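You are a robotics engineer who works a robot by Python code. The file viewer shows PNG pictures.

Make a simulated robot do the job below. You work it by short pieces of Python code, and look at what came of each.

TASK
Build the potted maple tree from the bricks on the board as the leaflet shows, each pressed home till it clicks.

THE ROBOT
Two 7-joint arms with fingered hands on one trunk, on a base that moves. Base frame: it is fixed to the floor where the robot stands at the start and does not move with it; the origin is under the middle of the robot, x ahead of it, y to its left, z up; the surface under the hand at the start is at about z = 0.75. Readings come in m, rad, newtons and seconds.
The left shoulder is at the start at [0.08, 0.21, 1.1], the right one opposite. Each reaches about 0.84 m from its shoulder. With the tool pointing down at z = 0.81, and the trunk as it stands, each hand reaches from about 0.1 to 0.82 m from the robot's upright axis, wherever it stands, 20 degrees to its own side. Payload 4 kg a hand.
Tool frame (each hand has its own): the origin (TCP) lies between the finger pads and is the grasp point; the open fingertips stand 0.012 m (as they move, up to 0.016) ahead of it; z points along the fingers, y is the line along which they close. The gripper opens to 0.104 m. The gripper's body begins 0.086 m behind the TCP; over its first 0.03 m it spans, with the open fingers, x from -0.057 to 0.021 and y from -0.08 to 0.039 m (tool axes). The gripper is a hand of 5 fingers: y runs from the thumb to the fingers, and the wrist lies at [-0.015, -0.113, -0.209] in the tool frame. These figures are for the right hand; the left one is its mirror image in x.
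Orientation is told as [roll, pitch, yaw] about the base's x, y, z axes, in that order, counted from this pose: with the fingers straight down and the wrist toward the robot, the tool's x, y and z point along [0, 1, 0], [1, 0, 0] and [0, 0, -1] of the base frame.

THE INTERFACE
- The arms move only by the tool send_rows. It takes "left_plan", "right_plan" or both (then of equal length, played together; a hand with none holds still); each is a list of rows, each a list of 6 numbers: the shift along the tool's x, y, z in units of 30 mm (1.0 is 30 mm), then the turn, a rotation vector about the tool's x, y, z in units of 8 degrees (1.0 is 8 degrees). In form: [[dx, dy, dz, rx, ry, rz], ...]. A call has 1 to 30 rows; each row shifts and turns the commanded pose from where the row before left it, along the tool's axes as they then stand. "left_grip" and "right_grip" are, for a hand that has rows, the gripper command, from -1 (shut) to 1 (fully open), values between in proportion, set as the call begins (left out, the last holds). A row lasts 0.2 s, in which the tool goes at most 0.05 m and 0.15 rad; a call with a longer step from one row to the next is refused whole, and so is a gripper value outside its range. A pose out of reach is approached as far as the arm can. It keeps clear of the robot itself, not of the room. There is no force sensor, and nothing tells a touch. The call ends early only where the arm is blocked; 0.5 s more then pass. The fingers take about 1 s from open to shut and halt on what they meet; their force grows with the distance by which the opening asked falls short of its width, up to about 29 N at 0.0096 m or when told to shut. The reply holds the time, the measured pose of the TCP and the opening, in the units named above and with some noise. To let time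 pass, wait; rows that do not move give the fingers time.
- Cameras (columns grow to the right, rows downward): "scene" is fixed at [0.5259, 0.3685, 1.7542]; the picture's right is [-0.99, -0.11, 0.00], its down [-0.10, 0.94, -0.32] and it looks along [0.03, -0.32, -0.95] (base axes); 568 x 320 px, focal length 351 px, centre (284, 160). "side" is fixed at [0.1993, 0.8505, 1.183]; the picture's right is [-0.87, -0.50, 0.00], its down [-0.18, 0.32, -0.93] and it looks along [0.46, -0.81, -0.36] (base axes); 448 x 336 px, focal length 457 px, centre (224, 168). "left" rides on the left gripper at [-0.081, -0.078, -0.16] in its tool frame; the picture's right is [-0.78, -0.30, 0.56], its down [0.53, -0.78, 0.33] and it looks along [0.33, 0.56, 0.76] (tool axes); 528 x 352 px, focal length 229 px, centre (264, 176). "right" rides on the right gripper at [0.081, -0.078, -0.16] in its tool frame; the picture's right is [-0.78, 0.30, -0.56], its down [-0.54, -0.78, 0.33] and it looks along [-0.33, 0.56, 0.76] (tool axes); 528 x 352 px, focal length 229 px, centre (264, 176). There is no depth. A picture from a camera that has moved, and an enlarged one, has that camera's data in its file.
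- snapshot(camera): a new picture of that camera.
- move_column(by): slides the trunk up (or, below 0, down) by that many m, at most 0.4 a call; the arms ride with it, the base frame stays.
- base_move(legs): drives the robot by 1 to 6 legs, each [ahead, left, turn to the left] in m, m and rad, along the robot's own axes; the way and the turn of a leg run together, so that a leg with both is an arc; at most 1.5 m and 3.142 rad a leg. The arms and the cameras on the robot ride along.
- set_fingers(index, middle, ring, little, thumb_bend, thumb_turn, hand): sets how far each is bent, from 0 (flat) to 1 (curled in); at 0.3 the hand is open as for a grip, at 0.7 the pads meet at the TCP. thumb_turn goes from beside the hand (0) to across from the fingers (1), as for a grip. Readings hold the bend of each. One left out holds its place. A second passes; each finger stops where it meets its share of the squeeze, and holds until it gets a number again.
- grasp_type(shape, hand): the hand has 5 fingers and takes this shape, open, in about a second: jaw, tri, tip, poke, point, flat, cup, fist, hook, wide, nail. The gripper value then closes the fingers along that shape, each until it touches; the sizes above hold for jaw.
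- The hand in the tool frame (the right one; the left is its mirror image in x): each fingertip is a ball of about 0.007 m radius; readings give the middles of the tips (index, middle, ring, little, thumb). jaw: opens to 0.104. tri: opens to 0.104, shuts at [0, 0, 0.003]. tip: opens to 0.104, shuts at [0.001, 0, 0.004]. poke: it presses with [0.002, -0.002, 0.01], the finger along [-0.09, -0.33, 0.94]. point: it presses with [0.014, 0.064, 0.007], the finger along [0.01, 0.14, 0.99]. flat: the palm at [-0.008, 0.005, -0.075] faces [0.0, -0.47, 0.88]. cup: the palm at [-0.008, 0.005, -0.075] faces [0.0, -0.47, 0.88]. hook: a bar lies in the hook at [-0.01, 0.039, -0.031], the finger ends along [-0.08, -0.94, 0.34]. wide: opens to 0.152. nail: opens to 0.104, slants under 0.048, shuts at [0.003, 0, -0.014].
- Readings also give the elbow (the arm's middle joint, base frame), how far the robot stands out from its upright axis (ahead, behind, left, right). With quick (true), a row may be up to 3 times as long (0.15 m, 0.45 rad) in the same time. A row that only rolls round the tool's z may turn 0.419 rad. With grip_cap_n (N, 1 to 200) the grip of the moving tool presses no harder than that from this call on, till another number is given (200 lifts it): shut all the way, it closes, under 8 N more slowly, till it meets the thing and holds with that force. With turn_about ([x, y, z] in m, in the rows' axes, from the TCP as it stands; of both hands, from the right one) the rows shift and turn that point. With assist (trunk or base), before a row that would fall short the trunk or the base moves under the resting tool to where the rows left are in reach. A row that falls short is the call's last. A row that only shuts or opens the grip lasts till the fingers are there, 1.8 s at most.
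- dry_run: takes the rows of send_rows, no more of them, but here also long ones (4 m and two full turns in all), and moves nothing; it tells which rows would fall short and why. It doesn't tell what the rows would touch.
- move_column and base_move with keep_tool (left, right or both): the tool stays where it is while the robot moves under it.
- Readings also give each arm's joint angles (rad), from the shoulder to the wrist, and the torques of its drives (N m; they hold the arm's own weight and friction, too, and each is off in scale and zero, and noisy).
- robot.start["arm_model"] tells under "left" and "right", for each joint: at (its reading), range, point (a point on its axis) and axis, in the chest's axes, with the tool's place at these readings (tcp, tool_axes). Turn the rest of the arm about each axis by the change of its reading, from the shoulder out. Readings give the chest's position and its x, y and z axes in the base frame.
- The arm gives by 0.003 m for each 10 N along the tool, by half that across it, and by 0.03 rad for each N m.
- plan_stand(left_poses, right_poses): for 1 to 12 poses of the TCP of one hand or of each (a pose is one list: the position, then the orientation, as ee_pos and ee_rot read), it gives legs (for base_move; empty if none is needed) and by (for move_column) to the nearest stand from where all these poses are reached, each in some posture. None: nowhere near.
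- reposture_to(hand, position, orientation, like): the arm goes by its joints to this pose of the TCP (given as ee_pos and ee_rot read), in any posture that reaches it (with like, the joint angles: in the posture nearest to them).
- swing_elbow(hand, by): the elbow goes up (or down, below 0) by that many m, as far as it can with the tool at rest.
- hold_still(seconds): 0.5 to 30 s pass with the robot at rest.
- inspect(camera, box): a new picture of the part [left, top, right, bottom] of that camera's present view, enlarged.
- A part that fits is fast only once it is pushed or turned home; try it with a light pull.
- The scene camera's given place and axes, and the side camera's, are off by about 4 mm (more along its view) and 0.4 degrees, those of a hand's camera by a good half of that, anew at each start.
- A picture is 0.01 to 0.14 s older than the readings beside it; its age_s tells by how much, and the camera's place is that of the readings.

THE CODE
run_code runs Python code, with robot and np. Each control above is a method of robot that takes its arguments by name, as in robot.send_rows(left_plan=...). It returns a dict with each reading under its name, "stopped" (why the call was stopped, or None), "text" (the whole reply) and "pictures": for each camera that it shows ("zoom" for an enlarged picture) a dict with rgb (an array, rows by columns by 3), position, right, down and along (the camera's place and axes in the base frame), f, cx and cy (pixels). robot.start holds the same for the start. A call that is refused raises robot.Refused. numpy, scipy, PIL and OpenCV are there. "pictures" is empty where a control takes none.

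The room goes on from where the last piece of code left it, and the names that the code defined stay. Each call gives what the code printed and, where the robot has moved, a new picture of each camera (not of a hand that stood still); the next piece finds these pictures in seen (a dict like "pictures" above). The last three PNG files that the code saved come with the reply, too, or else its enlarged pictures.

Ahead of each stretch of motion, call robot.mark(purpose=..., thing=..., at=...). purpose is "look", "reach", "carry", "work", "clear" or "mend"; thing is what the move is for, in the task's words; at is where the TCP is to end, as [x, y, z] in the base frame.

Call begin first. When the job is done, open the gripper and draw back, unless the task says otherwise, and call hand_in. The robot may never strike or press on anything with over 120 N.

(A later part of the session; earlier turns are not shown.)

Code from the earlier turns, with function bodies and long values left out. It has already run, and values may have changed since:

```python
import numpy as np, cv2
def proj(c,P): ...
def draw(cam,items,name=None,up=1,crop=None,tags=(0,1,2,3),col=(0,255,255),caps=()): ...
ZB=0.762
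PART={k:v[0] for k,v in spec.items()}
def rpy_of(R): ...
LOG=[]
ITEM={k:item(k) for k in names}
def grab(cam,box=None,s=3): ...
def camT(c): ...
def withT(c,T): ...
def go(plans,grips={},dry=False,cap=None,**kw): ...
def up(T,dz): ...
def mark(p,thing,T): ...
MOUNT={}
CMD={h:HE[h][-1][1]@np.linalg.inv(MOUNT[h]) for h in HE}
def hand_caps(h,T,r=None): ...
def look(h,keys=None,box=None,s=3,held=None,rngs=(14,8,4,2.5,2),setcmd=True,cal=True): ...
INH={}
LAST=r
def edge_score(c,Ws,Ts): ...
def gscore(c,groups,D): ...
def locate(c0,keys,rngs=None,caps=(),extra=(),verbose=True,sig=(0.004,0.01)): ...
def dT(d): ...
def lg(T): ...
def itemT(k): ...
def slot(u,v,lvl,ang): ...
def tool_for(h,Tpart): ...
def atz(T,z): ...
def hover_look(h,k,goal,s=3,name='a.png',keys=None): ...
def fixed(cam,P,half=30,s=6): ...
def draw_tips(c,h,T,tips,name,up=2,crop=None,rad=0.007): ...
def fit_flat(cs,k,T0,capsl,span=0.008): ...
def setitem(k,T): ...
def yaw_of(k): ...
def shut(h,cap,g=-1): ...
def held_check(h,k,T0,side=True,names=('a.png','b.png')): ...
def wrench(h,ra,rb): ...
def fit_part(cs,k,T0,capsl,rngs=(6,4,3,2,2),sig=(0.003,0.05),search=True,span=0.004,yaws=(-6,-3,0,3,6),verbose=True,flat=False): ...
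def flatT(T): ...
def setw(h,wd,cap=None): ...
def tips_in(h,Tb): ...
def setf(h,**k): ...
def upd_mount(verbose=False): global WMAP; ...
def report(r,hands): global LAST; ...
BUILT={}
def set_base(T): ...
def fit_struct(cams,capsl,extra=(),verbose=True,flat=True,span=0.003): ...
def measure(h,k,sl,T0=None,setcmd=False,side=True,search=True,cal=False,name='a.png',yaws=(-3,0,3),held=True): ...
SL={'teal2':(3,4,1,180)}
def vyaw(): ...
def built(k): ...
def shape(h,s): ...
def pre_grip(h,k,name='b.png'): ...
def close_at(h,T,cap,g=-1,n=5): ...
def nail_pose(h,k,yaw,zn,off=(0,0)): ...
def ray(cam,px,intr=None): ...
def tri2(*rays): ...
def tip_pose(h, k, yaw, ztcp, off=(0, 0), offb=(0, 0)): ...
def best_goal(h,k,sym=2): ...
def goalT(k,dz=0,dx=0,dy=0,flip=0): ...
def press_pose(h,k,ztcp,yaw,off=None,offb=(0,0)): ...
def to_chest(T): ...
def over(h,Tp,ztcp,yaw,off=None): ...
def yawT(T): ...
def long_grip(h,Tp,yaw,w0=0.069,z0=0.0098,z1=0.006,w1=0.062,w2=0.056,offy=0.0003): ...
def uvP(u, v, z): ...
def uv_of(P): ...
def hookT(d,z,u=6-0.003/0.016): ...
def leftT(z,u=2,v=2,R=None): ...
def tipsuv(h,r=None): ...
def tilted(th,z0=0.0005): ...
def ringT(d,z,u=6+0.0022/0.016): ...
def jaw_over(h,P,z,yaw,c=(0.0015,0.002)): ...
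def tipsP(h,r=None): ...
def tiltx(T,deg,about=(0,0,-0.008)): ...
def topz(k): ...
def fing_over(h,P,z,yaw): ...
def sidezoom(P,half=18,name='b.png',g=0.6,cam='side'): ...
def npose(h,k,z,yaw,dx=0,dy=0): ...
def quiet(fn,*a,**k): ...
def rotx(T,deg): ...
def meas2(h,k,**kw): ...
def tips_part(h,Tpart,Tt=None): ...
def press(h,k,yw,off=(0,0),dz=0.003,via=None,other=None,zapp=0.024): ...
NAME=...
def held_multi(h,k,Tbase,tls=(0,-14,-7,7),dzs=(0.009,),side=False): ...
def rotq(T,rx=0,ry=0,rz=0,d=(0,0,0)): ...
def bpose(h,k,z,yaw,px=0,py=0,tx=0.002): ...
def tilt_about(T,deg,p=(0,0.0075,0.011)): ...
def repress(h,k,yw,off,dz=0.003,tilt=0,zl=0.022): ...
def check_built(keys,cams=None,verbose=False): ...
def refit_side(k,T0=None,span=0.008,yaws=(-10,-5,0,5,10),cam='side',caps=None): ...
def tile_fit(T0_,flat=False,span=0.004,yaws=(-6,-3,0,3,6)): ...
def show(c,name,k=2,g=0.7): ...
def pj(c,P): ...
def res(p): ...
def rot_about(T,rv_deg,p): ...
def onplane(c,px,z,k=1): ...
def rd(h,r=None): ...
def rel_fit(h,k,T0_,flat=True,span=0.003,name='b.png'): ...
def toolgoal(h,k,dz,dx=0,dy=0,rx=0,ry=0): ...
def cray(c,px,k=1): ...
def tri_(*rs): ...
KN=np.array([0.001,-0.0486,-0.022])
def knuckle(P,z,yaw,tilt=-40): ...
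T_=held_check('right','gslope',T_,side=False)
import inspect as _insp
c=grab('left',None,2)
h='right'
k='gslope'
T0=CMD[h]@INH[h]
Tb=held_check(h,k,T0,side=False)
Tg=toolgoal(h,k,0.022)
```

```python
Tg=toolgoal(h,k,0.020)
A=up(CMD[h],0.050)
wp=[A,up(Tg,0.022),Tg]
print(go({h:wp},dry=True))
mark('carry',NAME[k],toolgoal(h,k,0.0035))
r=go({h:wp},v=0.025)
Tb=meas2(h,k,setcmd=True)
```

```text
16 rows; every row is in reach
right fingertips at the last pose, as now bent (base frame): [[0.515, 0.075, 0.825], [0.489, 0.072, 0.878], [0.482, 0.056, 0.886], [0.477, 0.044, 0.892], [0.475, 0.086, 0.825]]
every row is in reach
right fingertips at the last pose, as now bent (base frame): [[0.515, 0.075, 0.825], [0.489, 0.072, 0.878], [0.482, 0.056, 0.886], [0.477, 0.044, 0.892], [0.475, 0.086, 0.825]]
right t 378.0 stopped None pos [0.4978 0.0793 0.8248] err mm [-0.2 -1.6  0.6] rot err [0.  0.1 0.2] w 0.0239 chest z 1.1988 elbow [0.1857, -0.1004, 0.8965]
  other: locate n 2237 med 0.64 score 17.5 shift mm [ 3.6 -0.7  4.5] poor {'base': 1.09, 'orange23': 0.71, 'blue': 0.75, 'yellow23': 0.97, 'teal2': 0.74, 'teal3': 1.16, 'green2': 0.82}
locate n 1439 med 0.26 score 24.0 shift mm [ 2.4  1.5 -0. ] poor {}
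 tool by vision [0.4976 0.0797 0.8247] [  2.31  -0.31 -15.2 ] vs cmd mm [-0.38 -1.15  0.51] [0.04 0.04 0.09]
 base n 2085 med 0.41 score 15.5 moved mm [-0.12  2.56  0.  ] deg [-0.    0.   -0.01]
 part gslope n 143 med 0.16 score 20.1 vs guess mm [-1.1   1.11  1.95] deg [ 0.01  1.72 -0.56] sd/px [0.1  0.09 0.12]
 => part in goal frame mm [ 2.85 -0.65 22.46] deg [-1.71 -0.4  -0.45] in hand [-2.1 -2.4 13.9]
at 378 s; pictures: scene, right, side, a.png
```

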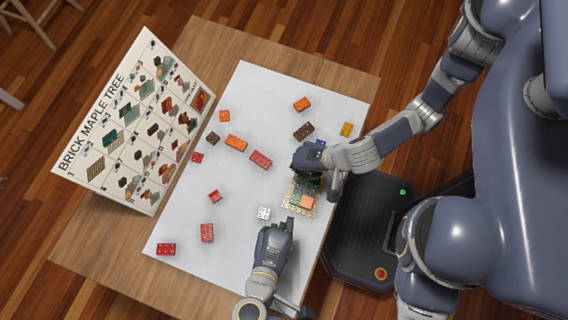

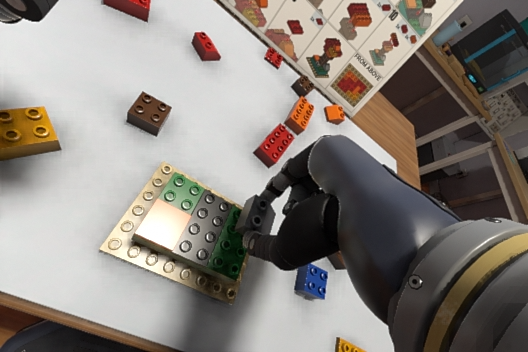

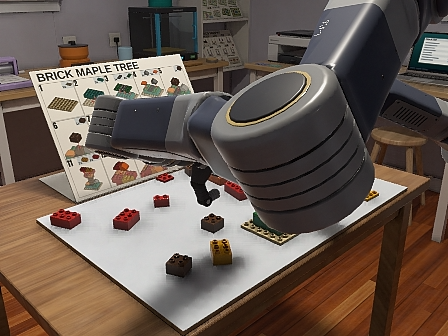

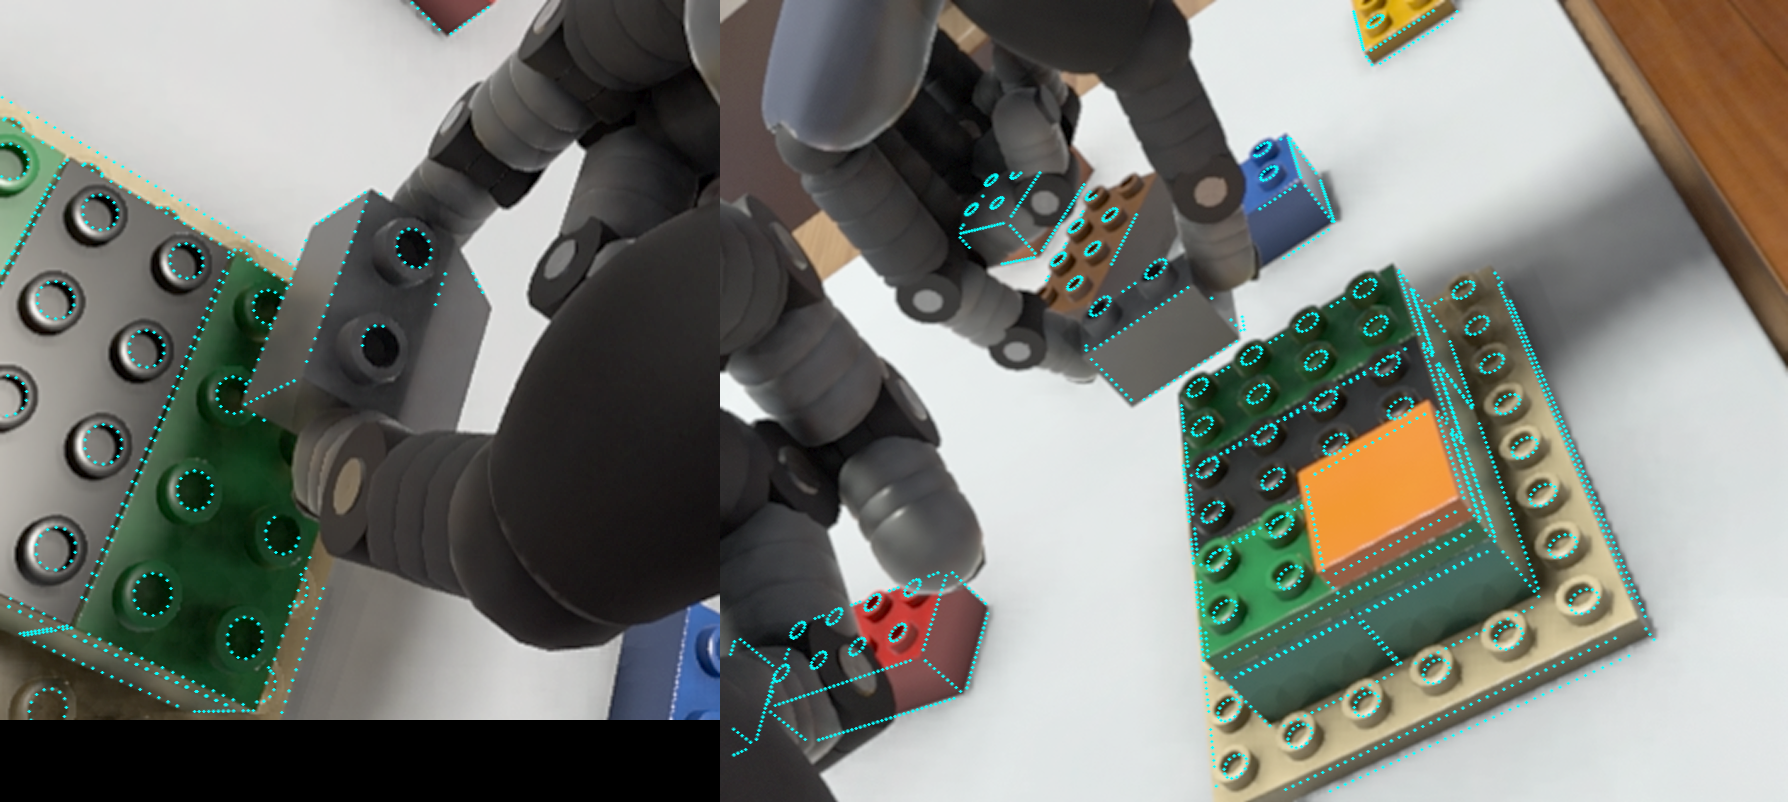

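```python
Tb=meas2(h,k,setcmd=True)
Tb=meas2(h,k,setcmd=True)
```

```text
other: locate n 2306 med 0.5 score 17.9 shift mm [ 1.5  1.2 -0. ] poor {'base': 0.7, 'orange23': 0.81, 'blue': 0.7, 'green2': 0.78}
locate n 1440 med 0.26 score 24.0 shift mm [ 2.4  1.5 -0. ] poor {}
 tool by vision [0.4976 0.0797 0.8247] [  2.31  -0.31 -15.2 ] vs cmd mm [ 0.  0. -0.] [-0. -0. -0.]
 base n 2543 med 0.37 score 19.1 moved mm [-0.06  0.02  0.  ] deg [-0.    0.   -0.03]
 part gslope n 155 med 0.17 score 23.0 vs guess mm [ 1.12 -1.13 -2.21] deg [ 0.05 -0.69  0.3 ] sd/px [0.08 0.09 0.11]
 => part in goal frame mm [ 3.64  0.81 20.24] deg [-1.06 -0.18 -0.12] in hand [-3.  -1.  16.1]
  other: locate n 2304 med 0.49 score 17.9 shift mm [1.5 1.2 0.1] poor {'base': 0.7, 'orange23': 0.79, 'green2': 0.78}
locate n 1441 med 0.26 score 24.0 shift mm [ 2.4  1.5 -0. ] poor {}
 tool by vision [0.4976 0.0797 0.8247] [  2.31  -0.31 -15.2 ] vs cmd mm [-0. -0. -0.] [ 0. -0. -0.]
 base n 2539 med 0.38 score 19.0 moved mm [-0.01  0.    0.  ] deg [-0.  0.  0.]
 part gslope n 155 med 0.17 score 23.2 vs guess mm [-0.02  0.    0.01] deg [-0.01  0.01  0.02] sd/px [0.08 0.09 0.11]
 => part in goal frame mm [ 3.64  0.8  20.24] deg [-1.07 -0.19 -0.11] in hand [-3.  -1.  16.1]
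at 378 s; pictures: a.png
```

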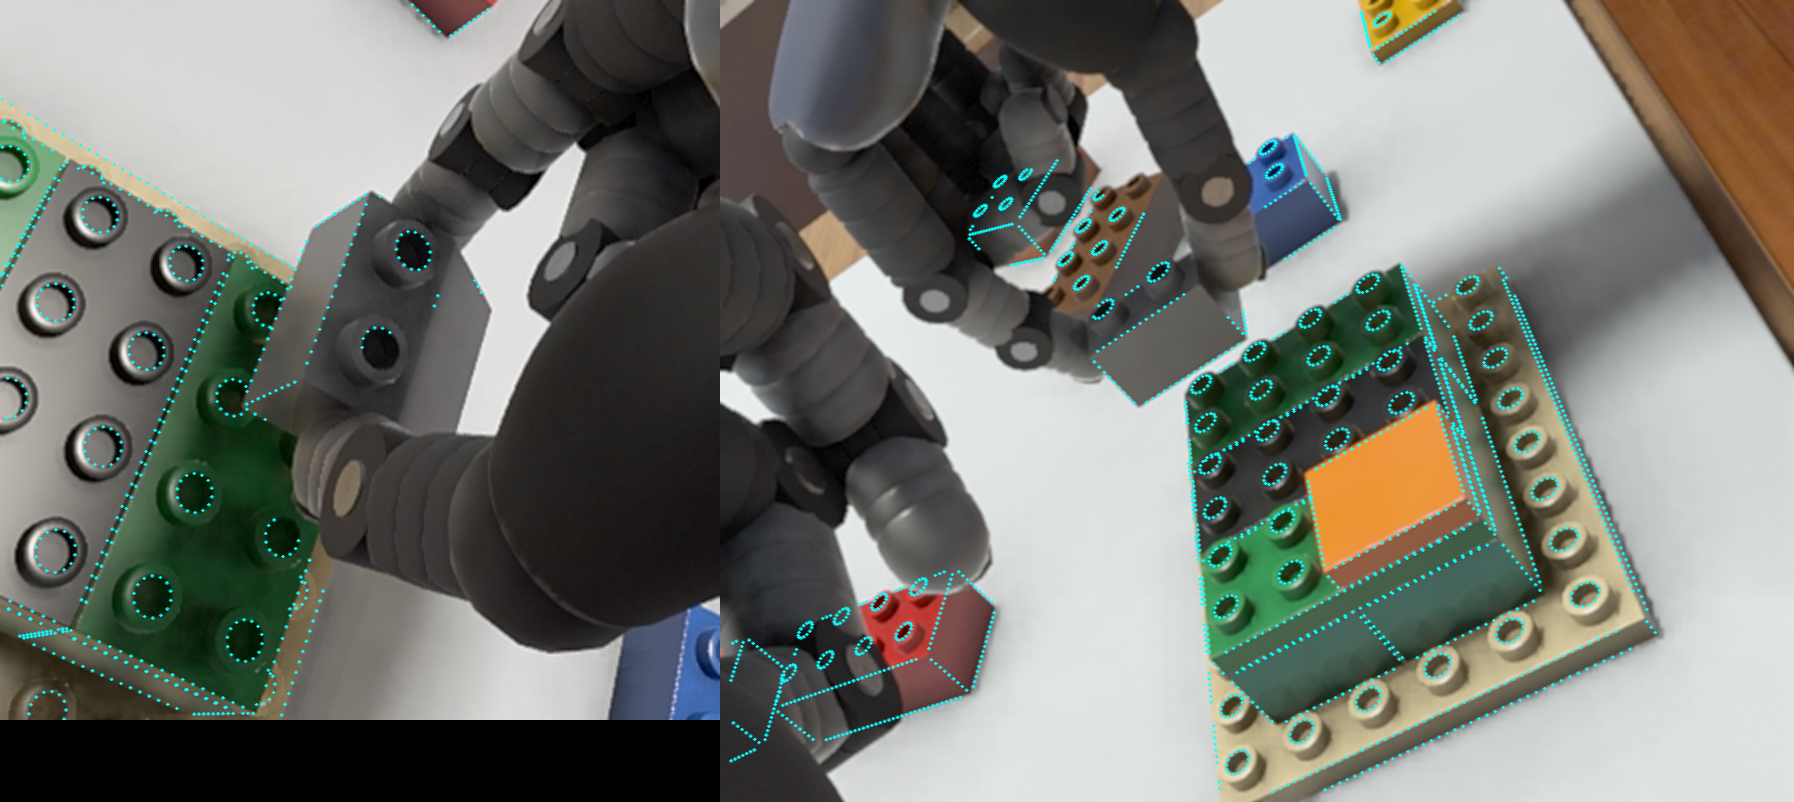

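```python
r=go({h:[toolgoal(h,k,0.0065)]},v=0.006)
Tb=meas2(h,k,setcmd=True)
```

```text
right t 379.1 stopped None pos [0.4969 0.0847 0.8108] err mm [-0.6  1.2 -0.2] rot err [ 0.   0.4 -0. ] w 0.0239 chest z 1.1988 elbow [0.1845, -0.1047, 0.8982]
  other: locate n 2176 med 0.48 score 16.5 shift mm [1.6 1.2 0.2] poor {'orange23': 1.58, 'green2': 1.15}
locate n 1383 med 0.25 score 24.1 shift mm [1.8 2.1 0.5] poor {}
 tool by vision [0.498  0.0836 0.8112] [  2.41  -0.99 -15.12] vs cmd mm [0.46 0.15 0.19] [-0.    0.4  -0.03]
 base n 2308 med 0.41 score 18.9 moved mm [-0.04 -0.02  0.  ] deg [-0.    0.   -0.03]
 part gslope n 155 med 0.15 score 21.3 vs guess mm [-0.05  0.01 -0.09] deg [ 0.14  0.2  -0.06] sd/px [0.08 0.1  0.13]
 => part in goal frame mm [-0.27  0.29  6.61] deg [-0.62 -0.02 -0.06] in hand [-3.  -1.1 16.2]
at 379 s; pictures: scene, right, side, a.png
```

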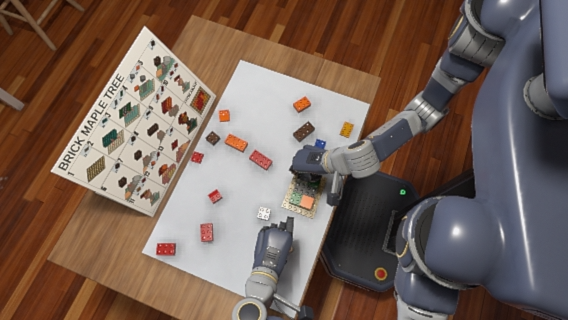

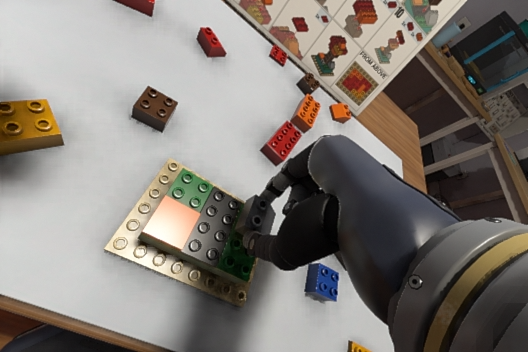

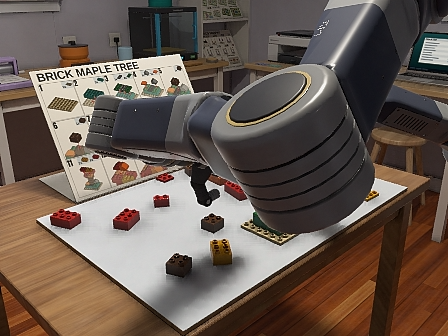

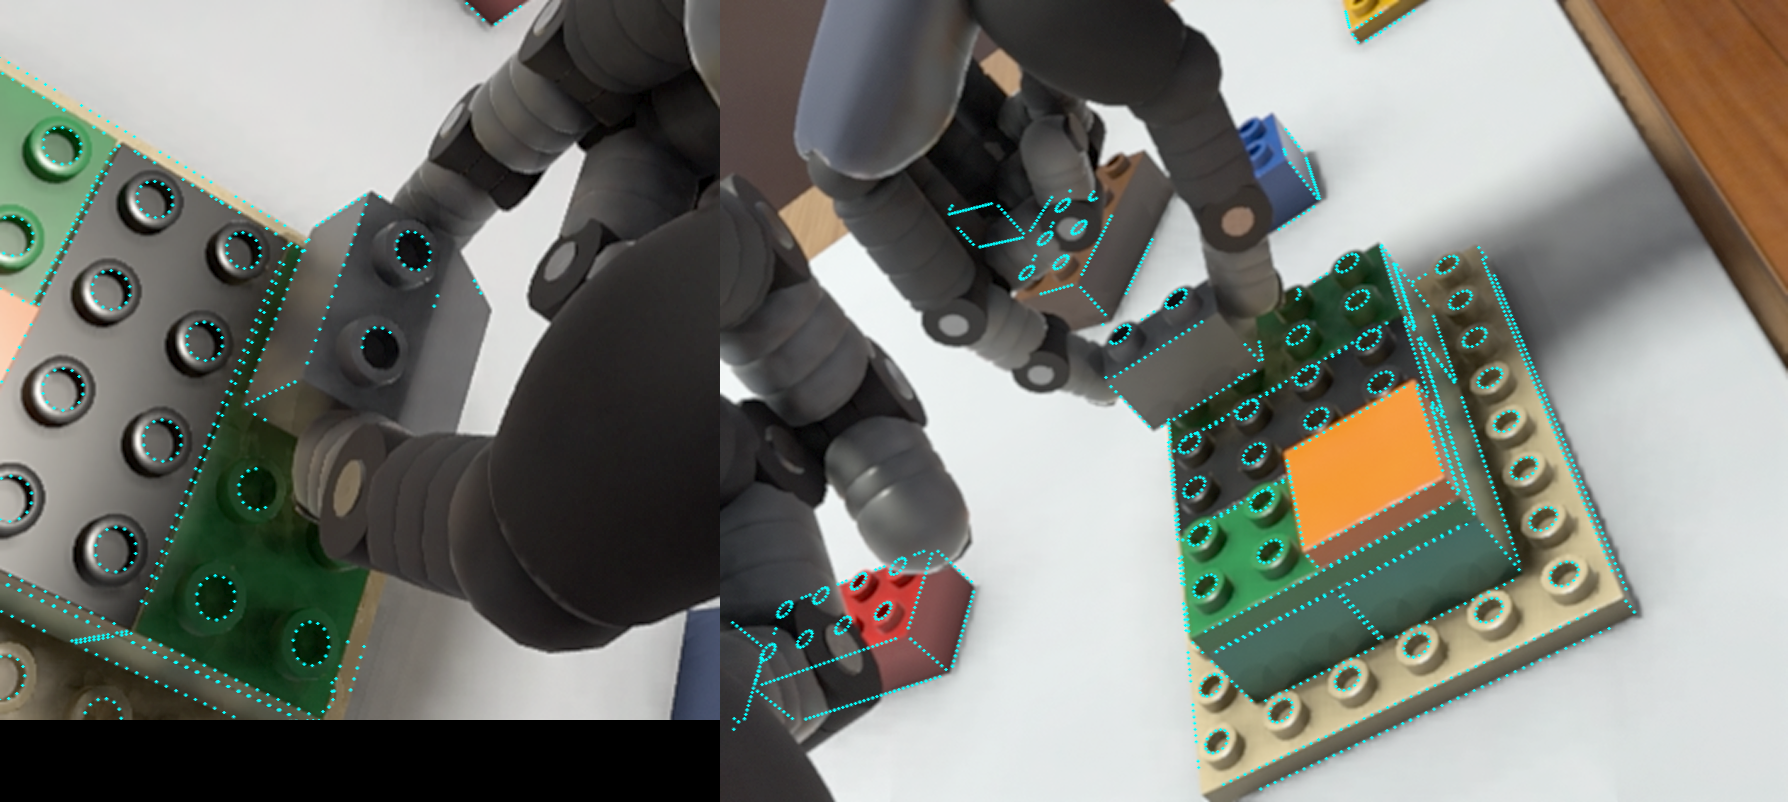

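```python
r=go({h:[toolgoal(h,k,0.0025)]},v=0.003)
Tb=meas2(h,k,setcmd=True)
```

```text
right t 380.2 stopped None pos [0.4977 0.0847 0.808 ] err mm [0.3 1.2 0.9] rot err [ 0.3 -0.4 -0.1] w 0.0242 chest z 1.1988 elbow [0.1812, -0.1113, 0.8997]
  other: locate n 2136 med 0.48 score 16.4 shift mm [1.5 1.1 0.3] poor {'orange23': 1.41, 'green2': 0.91}
locate n 1374 med 0.26 score 24.0 shift mm [ 1.8  2.5 -0.5] poor {}
 tool by vision [0.4974 0.0837 0.8075] [  2.77  -1.85 -15.12] vs cmd mm [-0.07  0.27  0.43] [ 0.27 -0.33 -0.05]
 base n 2282 med 0.42 score 18.8 moved mm [-0.02  0.01  0.  ] deg [-0.    0.   -0.01]
 part gslope n 156 med 0.21 score 20.7 vs guess mm [-0.11 -0.05  1.07] deg [ 0.14 -0.01 -0.08] sd/px [0.09 0.1  0.13]
 => part in goal frame mm [-0.26 -0.13  3.98] deg [ 0.22  0.48 -0.11] in hand [-3.  -1.1 15.1]
at 380 s; pictures: scene, right, side, a.png
```

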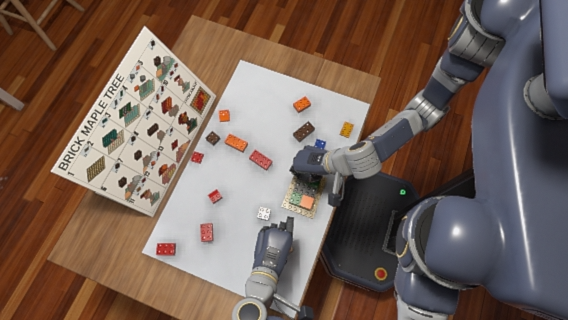

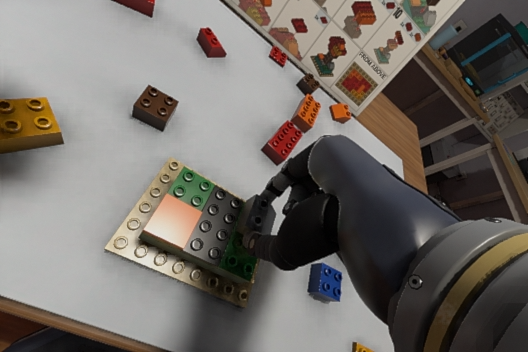

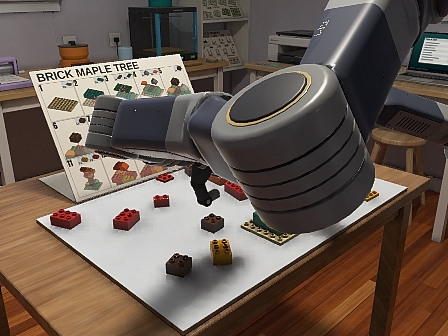

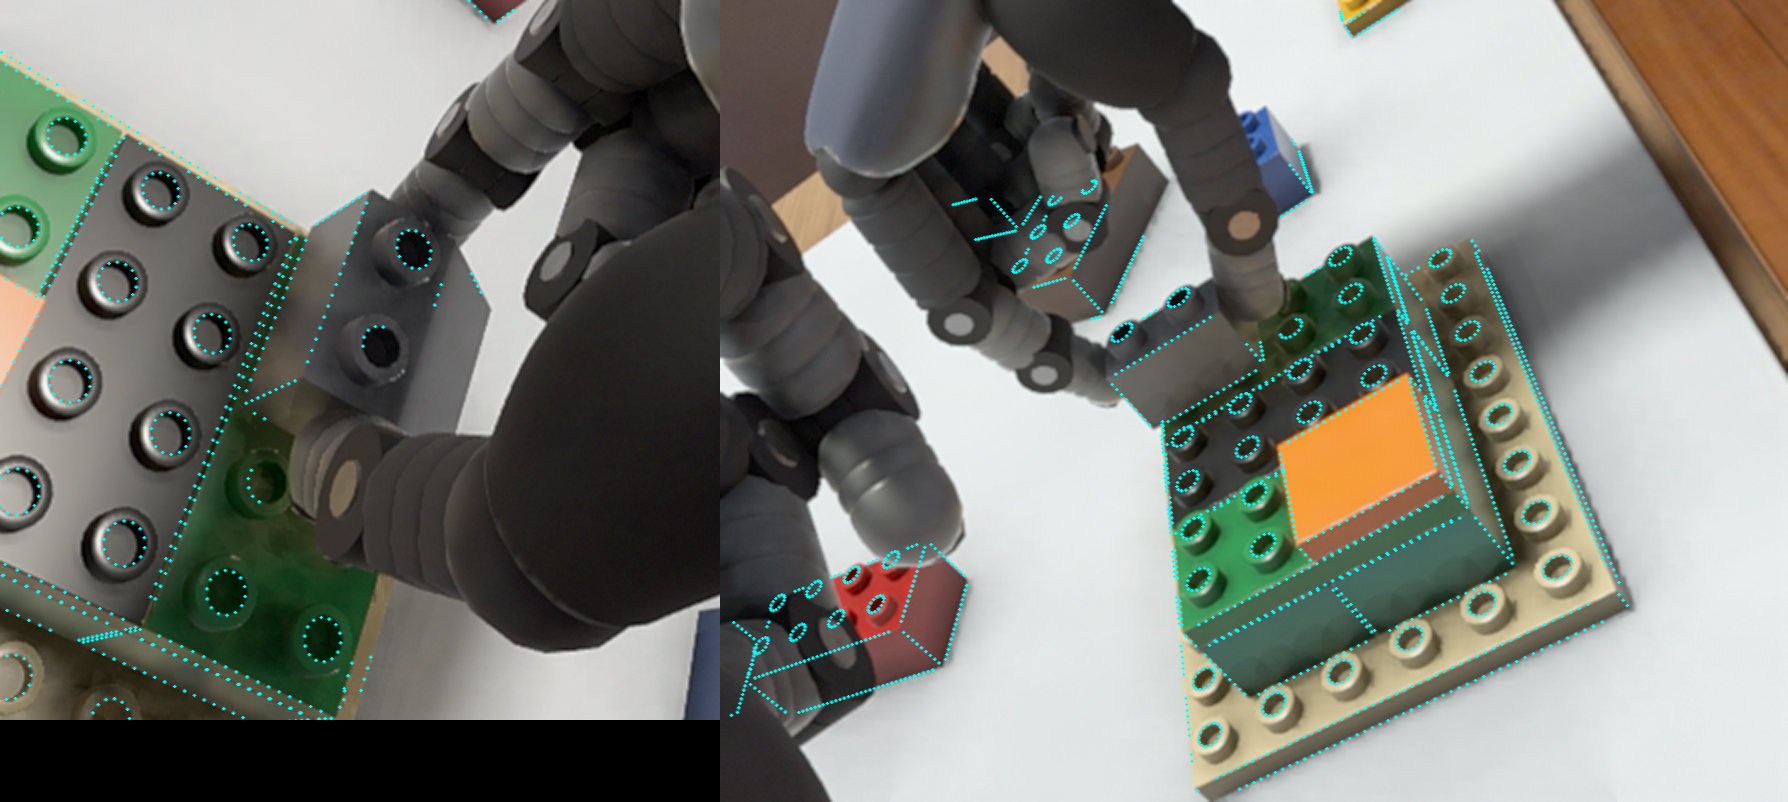

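```python
for kk,s_ in {'brownA':(4,3,5,0),'brownB':(4,3,8,0),'brownC':(4,3,11,0)}.items(): SL[kk]=s_
mark('clear',NAME[k],up(CMD[h],0.045))
r=setw(h,0.038,6)
Tb=meas2(h,k,T0=Tb,setcmd=True,held=False)
TA=bpose('right','brownA',ZB+0.0135,56.3,tx=0.0)
print(TA[:3,3]); print(go({h:[up(CMD[h],0.05),up(TA,0.06),up(TA,0.03),TA]},dry=True))
```

```text
right t 380.9 stopped None pos [0.4977 0.0844 0.8076] err mm [0.4 0.7 0.1] rot err [ 0.  -0.1 -0. ] w 0.0354 chest z 1.1988 elbow [0.1812, -0.1113, 0.8997]
[[0.0001, 0.026, 0.0039], [-0.0086, -0.0027, -0.0481], [0.0003, -0.0264, 0.0032]] [0.55, 0.93, 0.95, 0.96, 0.56, 1.0] [-0.03, 7.54, 0.25, 4.75, -0.57, 0.44, 0.0]
  other: locate n 2145 med 0.46 score 16.4 shift mm [1.5 1.1 0.4] poor {'orange23': 1.31, 'green2': 0.93}
locate n 1351 med 0.25 score 24.1 shift mm [ 1.9  2.5 -0.6] poor {}
 tool by vision [0.4973 0.0834 0.807 ] [  2.76  -1.84 -15.15] vs cmd mm [-0.06 -0.32 -0.52] [-0.01  0.02 -0.04]
 base n 2287 med 0.42 score 18.8 moved mm [0.01 0.   0.  ] deg [-0.  0. -0.]
 part gslope n 195 med 0.19 score 20.7 vs guess mm [ 0.04 -0.03  0.02] deg [-0.07 -0.09 -0.06] sd/px [0.07 0.1  0.12]
 => part in goal frame mm [-0.24 -0.09  4.  ] deg [ 0.32  0.44 -0.17] in hand [-2.7 -1.1 14.6]
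[ 0.7811 -0.019   0.7698]
14 rows; every row is in reach
right fingertips at the last pose, as now bent (base frame): [[0.793, 0.004, 0.769], [0.783, -0.025, 0.821], [0.795, -0.037, 0.828], [0.804, -0.044, 0.835], [0.763, -0.04, 0.77]]
every row is in reach
right fingertips at the last pose, as now bent (base frame): [[0.793, 0.004, 0.769], [0.783, -0.025, 0.821], [0.795, -0.037, 0.828], [0.804, -0.044, 0.835], [0.763, -0.04, 0.77]]
at 381 s; pictures: scene, right, side, a.png
```

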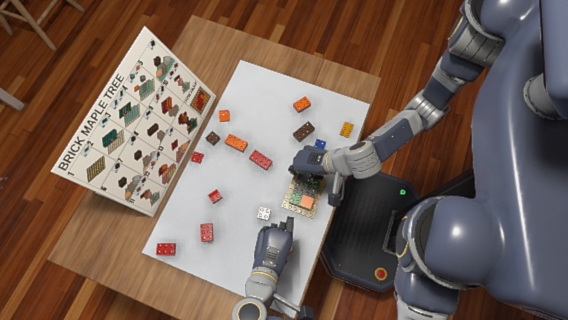

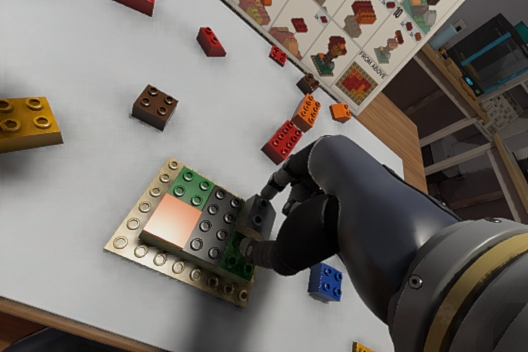

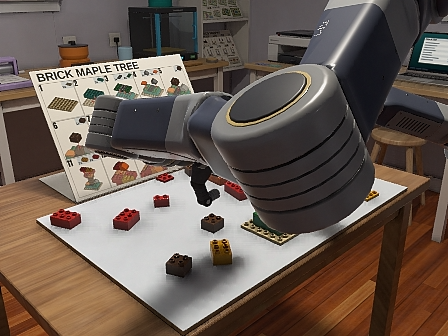

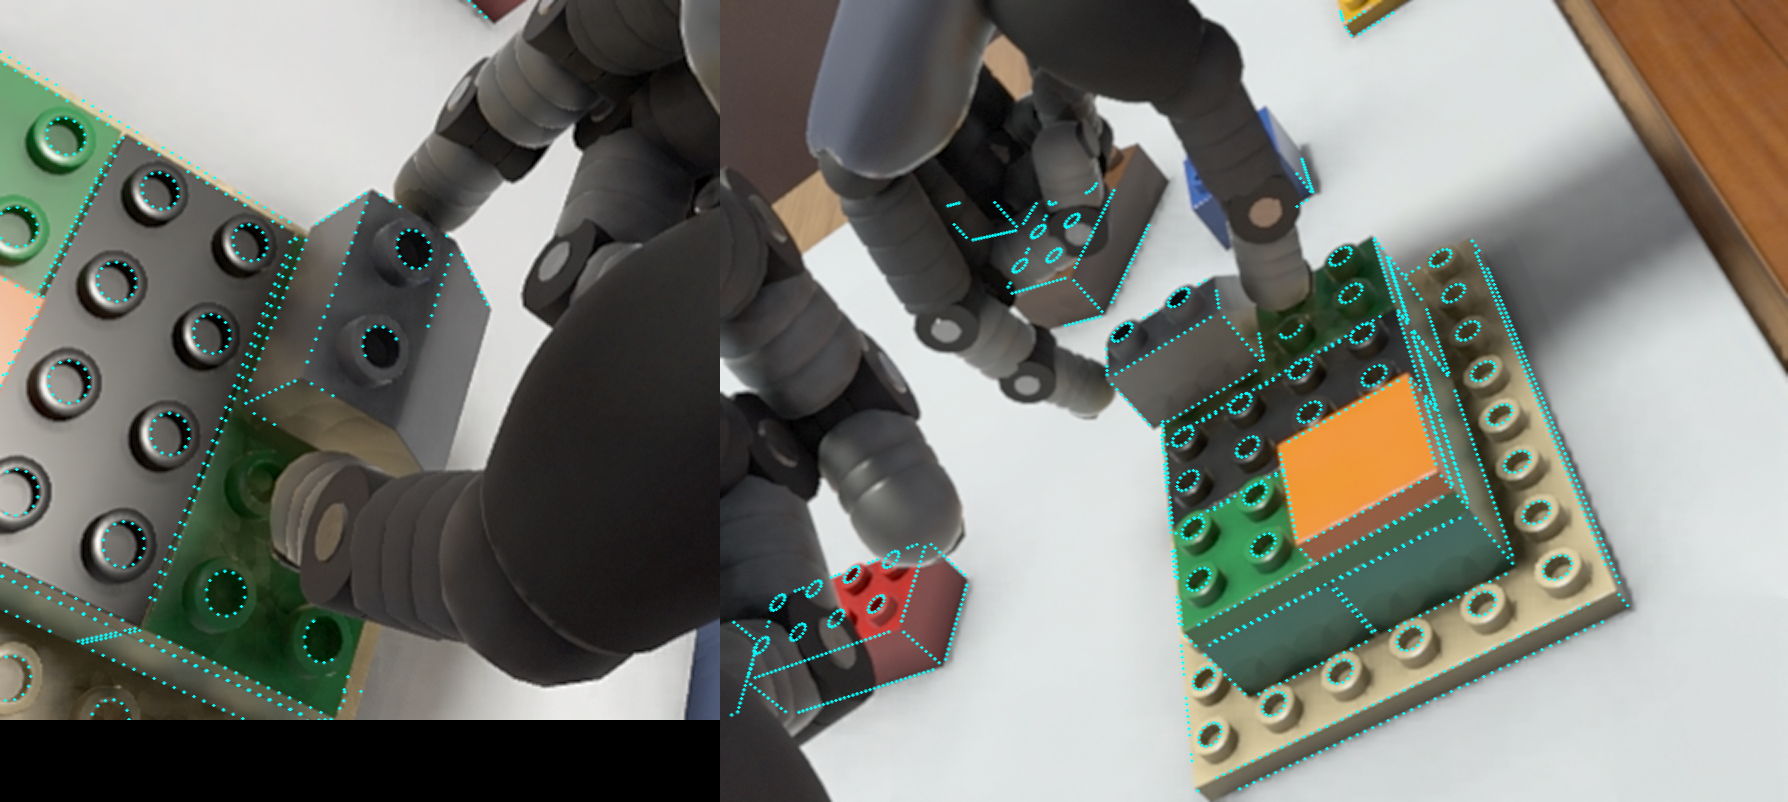

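```python
setitem('gslope',Tb)
def kpose(k,du=0,dv=0,dz=0.024,tilt=-40,yaw=None):
    u,v,l,a=SL[k]
    P=uvP(u+du,v+dv,0)
    return knuckle(P,topz(k)+dz,vyaw()-90 if yaw is None else yaw,tilt)
Ka=kpose('gslope',-0.2,0,0.026)
print(Ka[:3,3],CMD['left'][:3,3])
mark('clear',NAME['gslope'],up(CMD['right'],0.04))
r=go({'right':[up(CMD['right'],0.022),up(CMD['right'],0.04)]},v=0.02)
mark('reach',NAME['brownA'],TA)
pl={'right':[up(TA,0.075),up(TA,0.035)],'left':[up(Ka,0.03),Ka]}
print(go(pl,dry=True))
r=go(pl,v=0.035)
cf=look('left',keys=[j for j in ITEM])
def knuck_at(h='left'):
    P=(CMD[h]@np.r_[KN,1])[:3]; return uv_of(P)
print(knuck_at(), (topz('gslope')-0)*1e3)
show(grab('left',[200,120,400,300],4),'a.png',1)
show(grab('right',[0,0,340,352],2),'b.png',1)
```

```text
[0.4828 0.0352 0.8478] [0.5298 0.2576 0.8756]
right t 382.2 stopped None pos [0.4972 0.0842 0.8461] err mm [-0.1  0.8 -0.9] rot err [ 0.  -0.1 -0.1] w 0.0357 chest z 1.199 elbow [0.1878, -0.0933, 0.9024]
13 rows; every row is in reach
left fingertips at the last pose, as now bent (base frame): [[0.475, 0.028, 0.878], [0.497, 0.067, 0.885], [0.514, 0.07, 0.89], [0.526, 0.072, 0.894], [0.486, 0.066, 0.846]]
right fingertips at the last pose, as now bent (base frame): [[0.793, 0.004, 0.804], [0.783, -0.024, 0.856], [0.795, -0.037, 0.863], [0.804, -0.044, 0.87], [0.763, -0.041, 0.805]]
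every row is in reach
left fingertips at the last pose, as now bent (base frame): [[0.475, 0.028, 0.878], [0.497, 0.067, 0.885], [0.514, 0.07, 0.89], [0.526, 0.072, 0.894], [0.486, 0.066, 0.846]]
right fingertips at the last pose, as now bent (base frame): [[0.793, 0.004, 0.804], [0.783, -0.024, 0.856], [0.795, -0.037, 0.863], [0.804, -0.044, 0.87], [0.763, -0.041, 0.805]]
right t 385.2 stopped None pos [ 0.7813 -0.0192  0.8042] err mm [ 0.2 -0.1 -0.6] rot err [-0.   0.2  0.2] w 0.0357 chest z 1.1989 elbow [0.4269, -0.0812, 1.0239]
left t 385.2 stopped None pos [0.4831 0.0368 0.8483] err mm [0.3 1.6 0.5] rot err [ 0.1 -0.2 -0.2] w 0.0381 chest z 1.1989 elbow [0.3664, 0.4804, 0.9824]
locate n 1115 med 0.37 score 20.5 shift mm [ 2.3  1.4 -0.5] poor {'teal3': 0.73}
 tool by vision [0.4815 0.0344 0.8492] [   0.18  -39.7  -105.4 ] vs cmd mm [-1.26 -0.72  1.33] [ 0.25 -0.22 -0.25]
[ 5.9128  3.8716 78.8075] 807.4632216798875
a.png (720, 800, 3) 1
b.png (704, 680, 3) 1
at 385 s; pictures: scene, right, left, side, a.png, b.png
```

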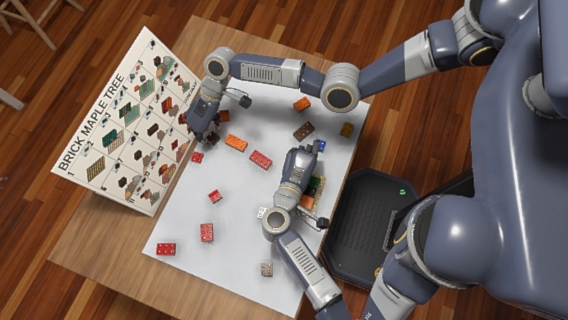

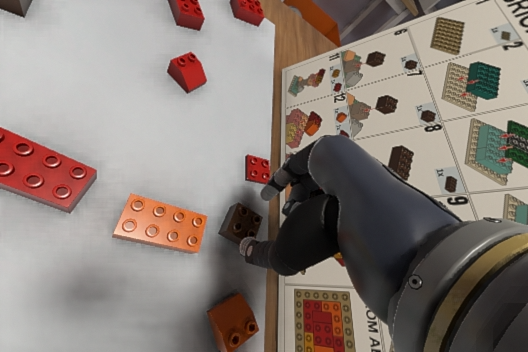

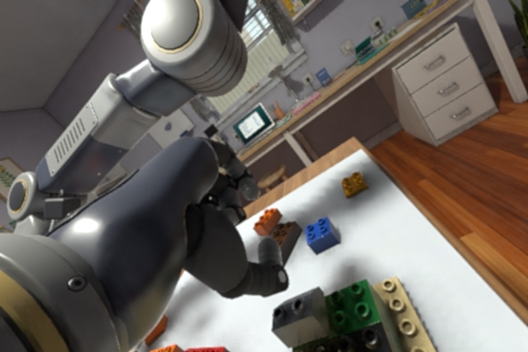

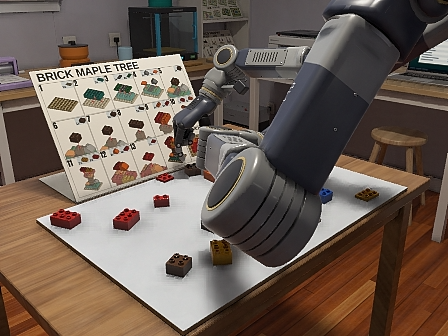

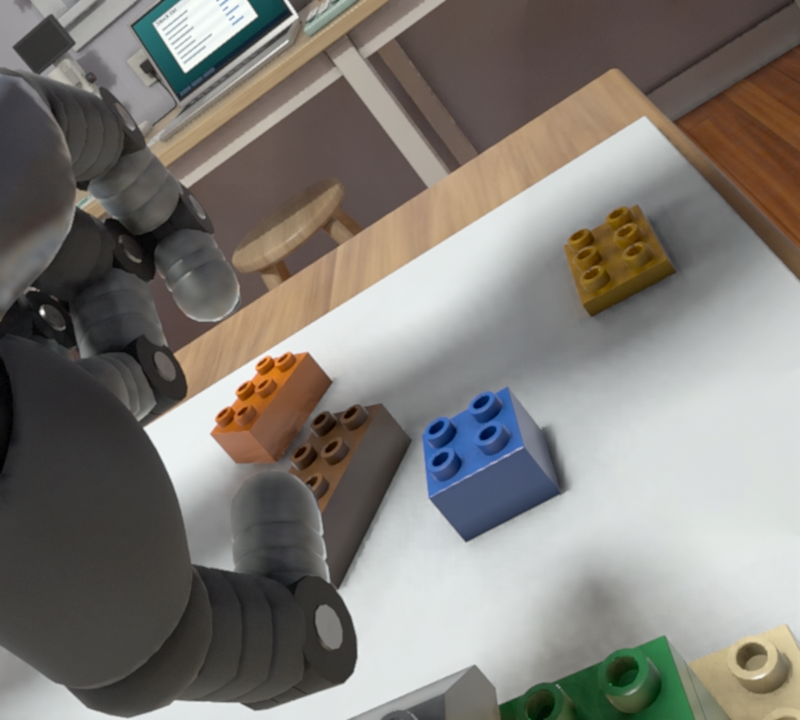

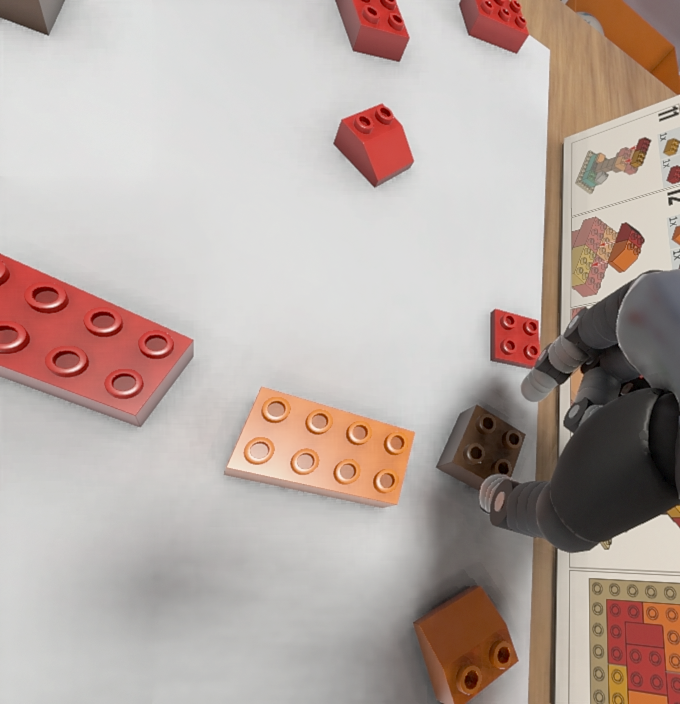

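```python
def kpress(k,du=0,dv=0,dz=0.002,tilt=-40,yaw=None,h='left',mid=None):
    Kb=kpose(k,du,dv,dz,tilt,yaw)
    mark('work',NAME.get(k,k),Kb)
    ra=LOG[-1] if h+'_joint torques' in LOG[-1] else LAST
    Km=kpose(k,du,dv,0.020 if mid is None else mid,tilt,yaw)
    rb=go({h:[Km,Kb]},v=0.006)
    F=wrench(h,ra,rb)[0]
    print('force',F.round(1),'|F|',np.linalg.norm(F).round(1),'thumb',rb[h+'_fingertips'][4],rb[h+'_bend'])
    return rb
rb=kpress('gslope',-0.2,0)
show(grab('left',[220,200,400,335],5),'a.png',1)
```

```text
left t 386.9 stopped None pos [0.4848 0.0362 0.8289] err mm [2.  1.  5.1] rot err [ 0.2 -0.1  0.2] w 0.0363 chest z 1.1983 elbow [0.3635, 0.4719, 0.9762]
force [ 0.7 10.3 -8.5] |F| 13.4 thumb [-0.0016, -0.0227, -0.0155] [0.68, 0.93, 0.95, 0.96, 0.46, 1.0]
a.png (675, 900, 3) 1
at 387 s; pictures: scene, left, side, a.png
```

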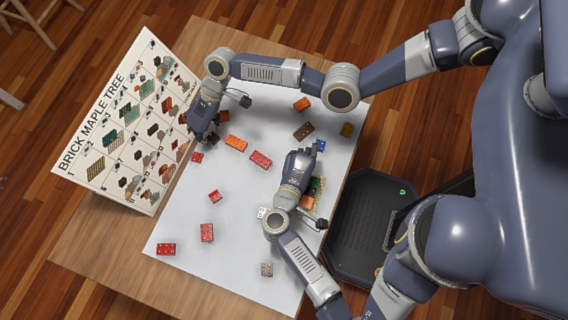

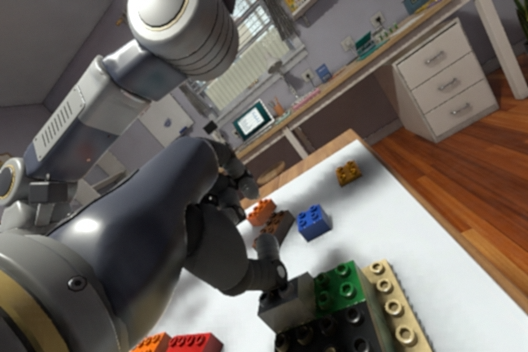

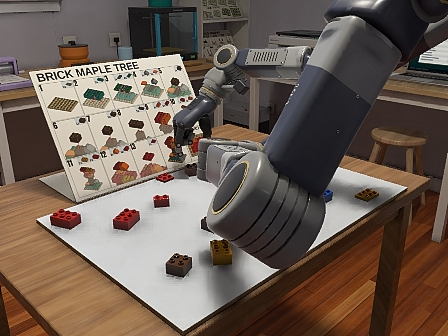

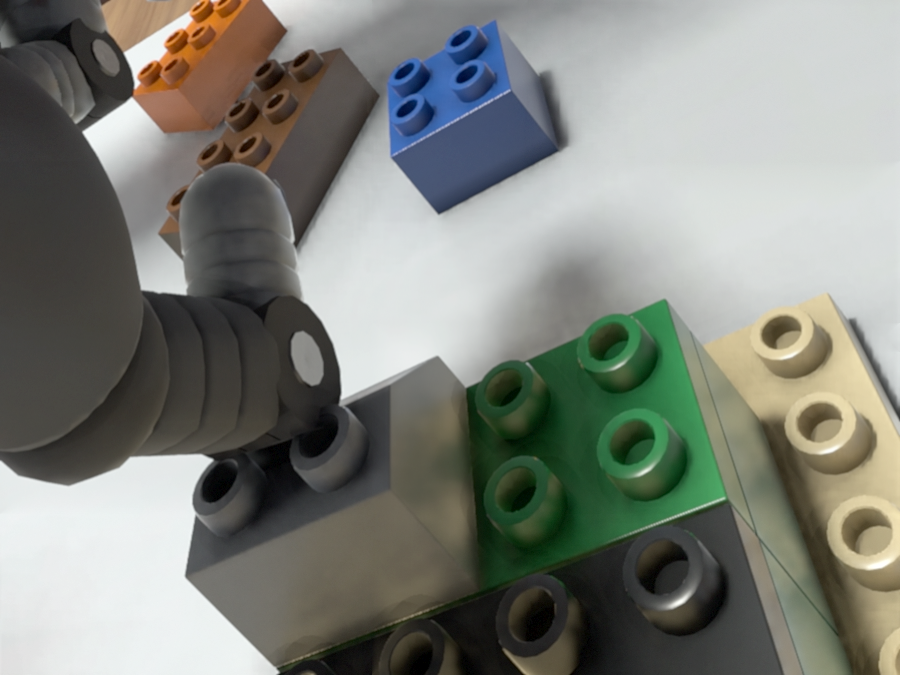

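```python
def seat(h,keys,box=None,s=6,name='a.png',half=70,flatbase=True):
    """refit base from this hand's camera, then 6-dof fit of parts relative to their slots"""
    cf,s_=quiet(look,h,keys=[j for j in ITEM if j not in keys],setcmd=False,cal=False)
    Tc=camT(cf); Tt=Tc@np.linalg.inv(MOUNT[h]); caps=hand_caps(h,Tt)
    c0=robot.snapshot(camera=h)['pictures'][h]
    P=goalT(keys[0])[:3,3]; q=Tc[:3,:3].T@(P-Tc[:3,3]); u=c0['cx']+c0['f']*q[0]/q[2]; v=c0['cy']+c0['f']*q[1]/q[2]
    box=box or [max(0,u-half*1.3),max(0,v-half),min(528,u+half*1.3),min(352,v+half)]
    c=withT(grab(h,box,s),Tc)
    # camera pose relative to the build only
    cb,s2=quiet(locate,c,['base']+[j for j in BUILT if j not in keys],caps=caps,extra=[(PART[j],goalT(j)[:3,:3],goalT(j)[:3,3]) for j in keys],rngs=(10,6,4,3,2))
    print(s2.strip())
    out=check_built(keys,[cb])
    draw(cb,[(PART[j],goalT(j)[:3,:3],goalT(j)[:3,3]) for j in keys]+[ITEM[j] for j in BUILT if j not in keys],caps=caps,name=name,up=1)
    return cb,out
cb,out=seat('left',['gslope'])
c=grab('left',[250,285,340,345],6); show(c,'b.png',2,0.6)
```

```text
locate n 339 med 0.42 score 18.5 shift mm [ 0.5  0.3 -0.3] poor {'teal1': 1.04}
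gslope [-0.58 -0.49  0.55] corners(++,+-,--,-+) [0.44 0.52 0.66 0.58] part gslope n 126 med 0.29 score 16.2 vs guess mm 
b.png (360, 540, 3) 2
at 387 s; pictures: a.png, b.png
```

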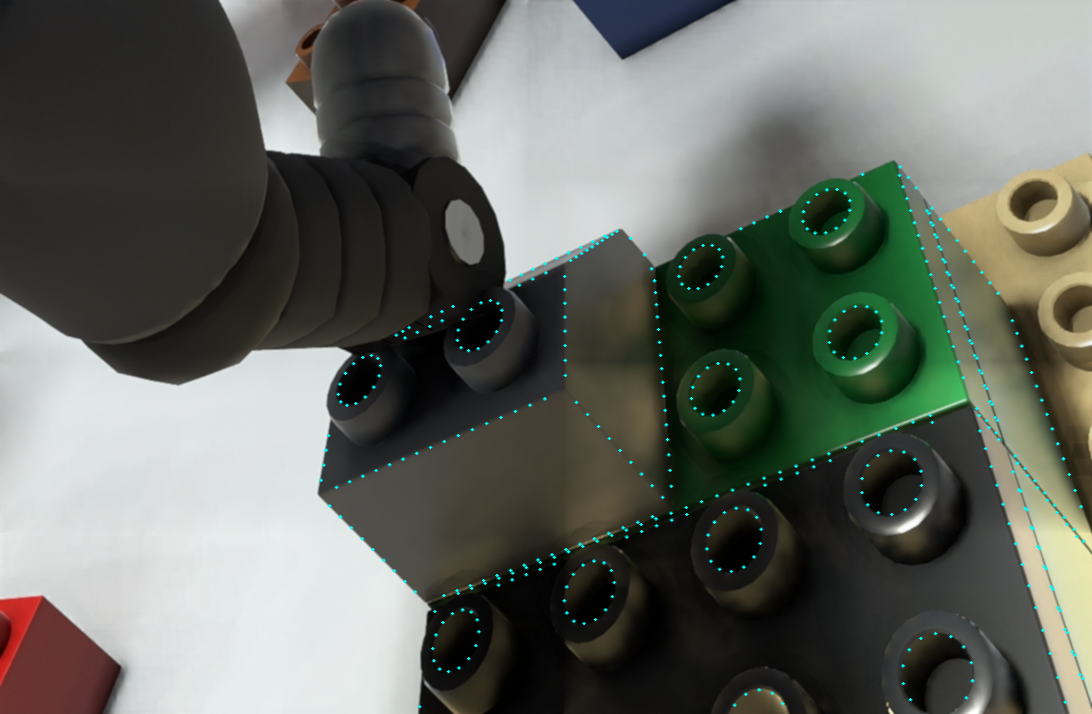

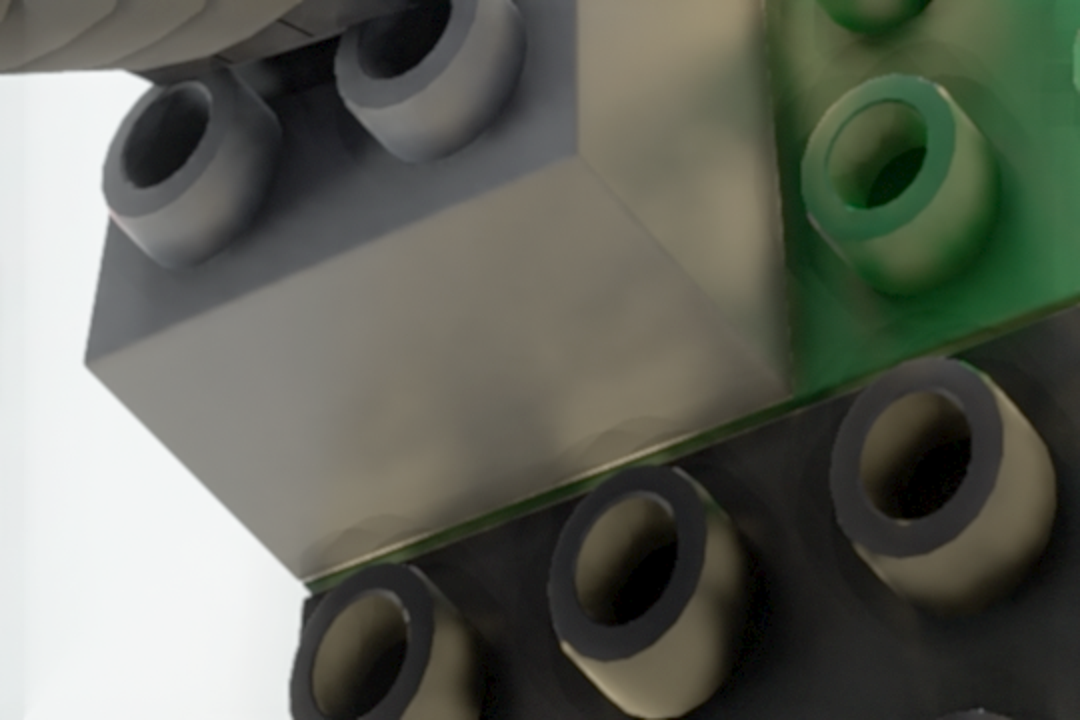

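```python
built('gslope')
h='right';k='brownA'
def pre_grip1(h,k,name='b.png'):
    cf=look(h,keys=[j for j in ITEM if j!=k and j!='base' and j not in BUILT]);caps=hand_caps(h,CMD[h])
    T=fit_part([cf],k,itemT(k),[caps],flat=True,yaws=(-3,0,3),span=0.003);setitem(k,T)
    print(' part in hand mm',((np.linalg.inv(CMD[h])@T)[:3,3]*1000).round(1),'yaw',round(yawT(T),1))
    print(tips_part(h,T)[[0,4]].round(1).tolist())
    c=proj(cf,T[:3,3]); draw(cf,[ITEM[k]],caps=caps,crop=[c[0]-160,c[1]-160,c[0]+160,c[1]+160],up=2,name=name)
    return T
Tp=pre_grip1(h,k)
```

```text
locate n 1127 med 0.32 score 21.6 shift mm [ 0.5 -1.7  0.3] poor {}
 tool by vision [ 0.7801 -0.0176  0.8052] [ 0.07  0.01 56.39] vs cmd mm [-0.97  1.44  0.39] [0.03 0.06 0.09]
 part brownA n 123 med 0.16 score 22.6 vs guess mm [-0.06  0.11  0.  ] deg [-0.    0.   -0.08] sd/px [0.05 0.05 0.  ]
 part in hand mm [-1.5 -0.8 48.9] yaw 56.3
[[26.8, 1.7, 45.0], [-26.9, 0.8, 46.1]]
at 387 s; pictures: b.png
```

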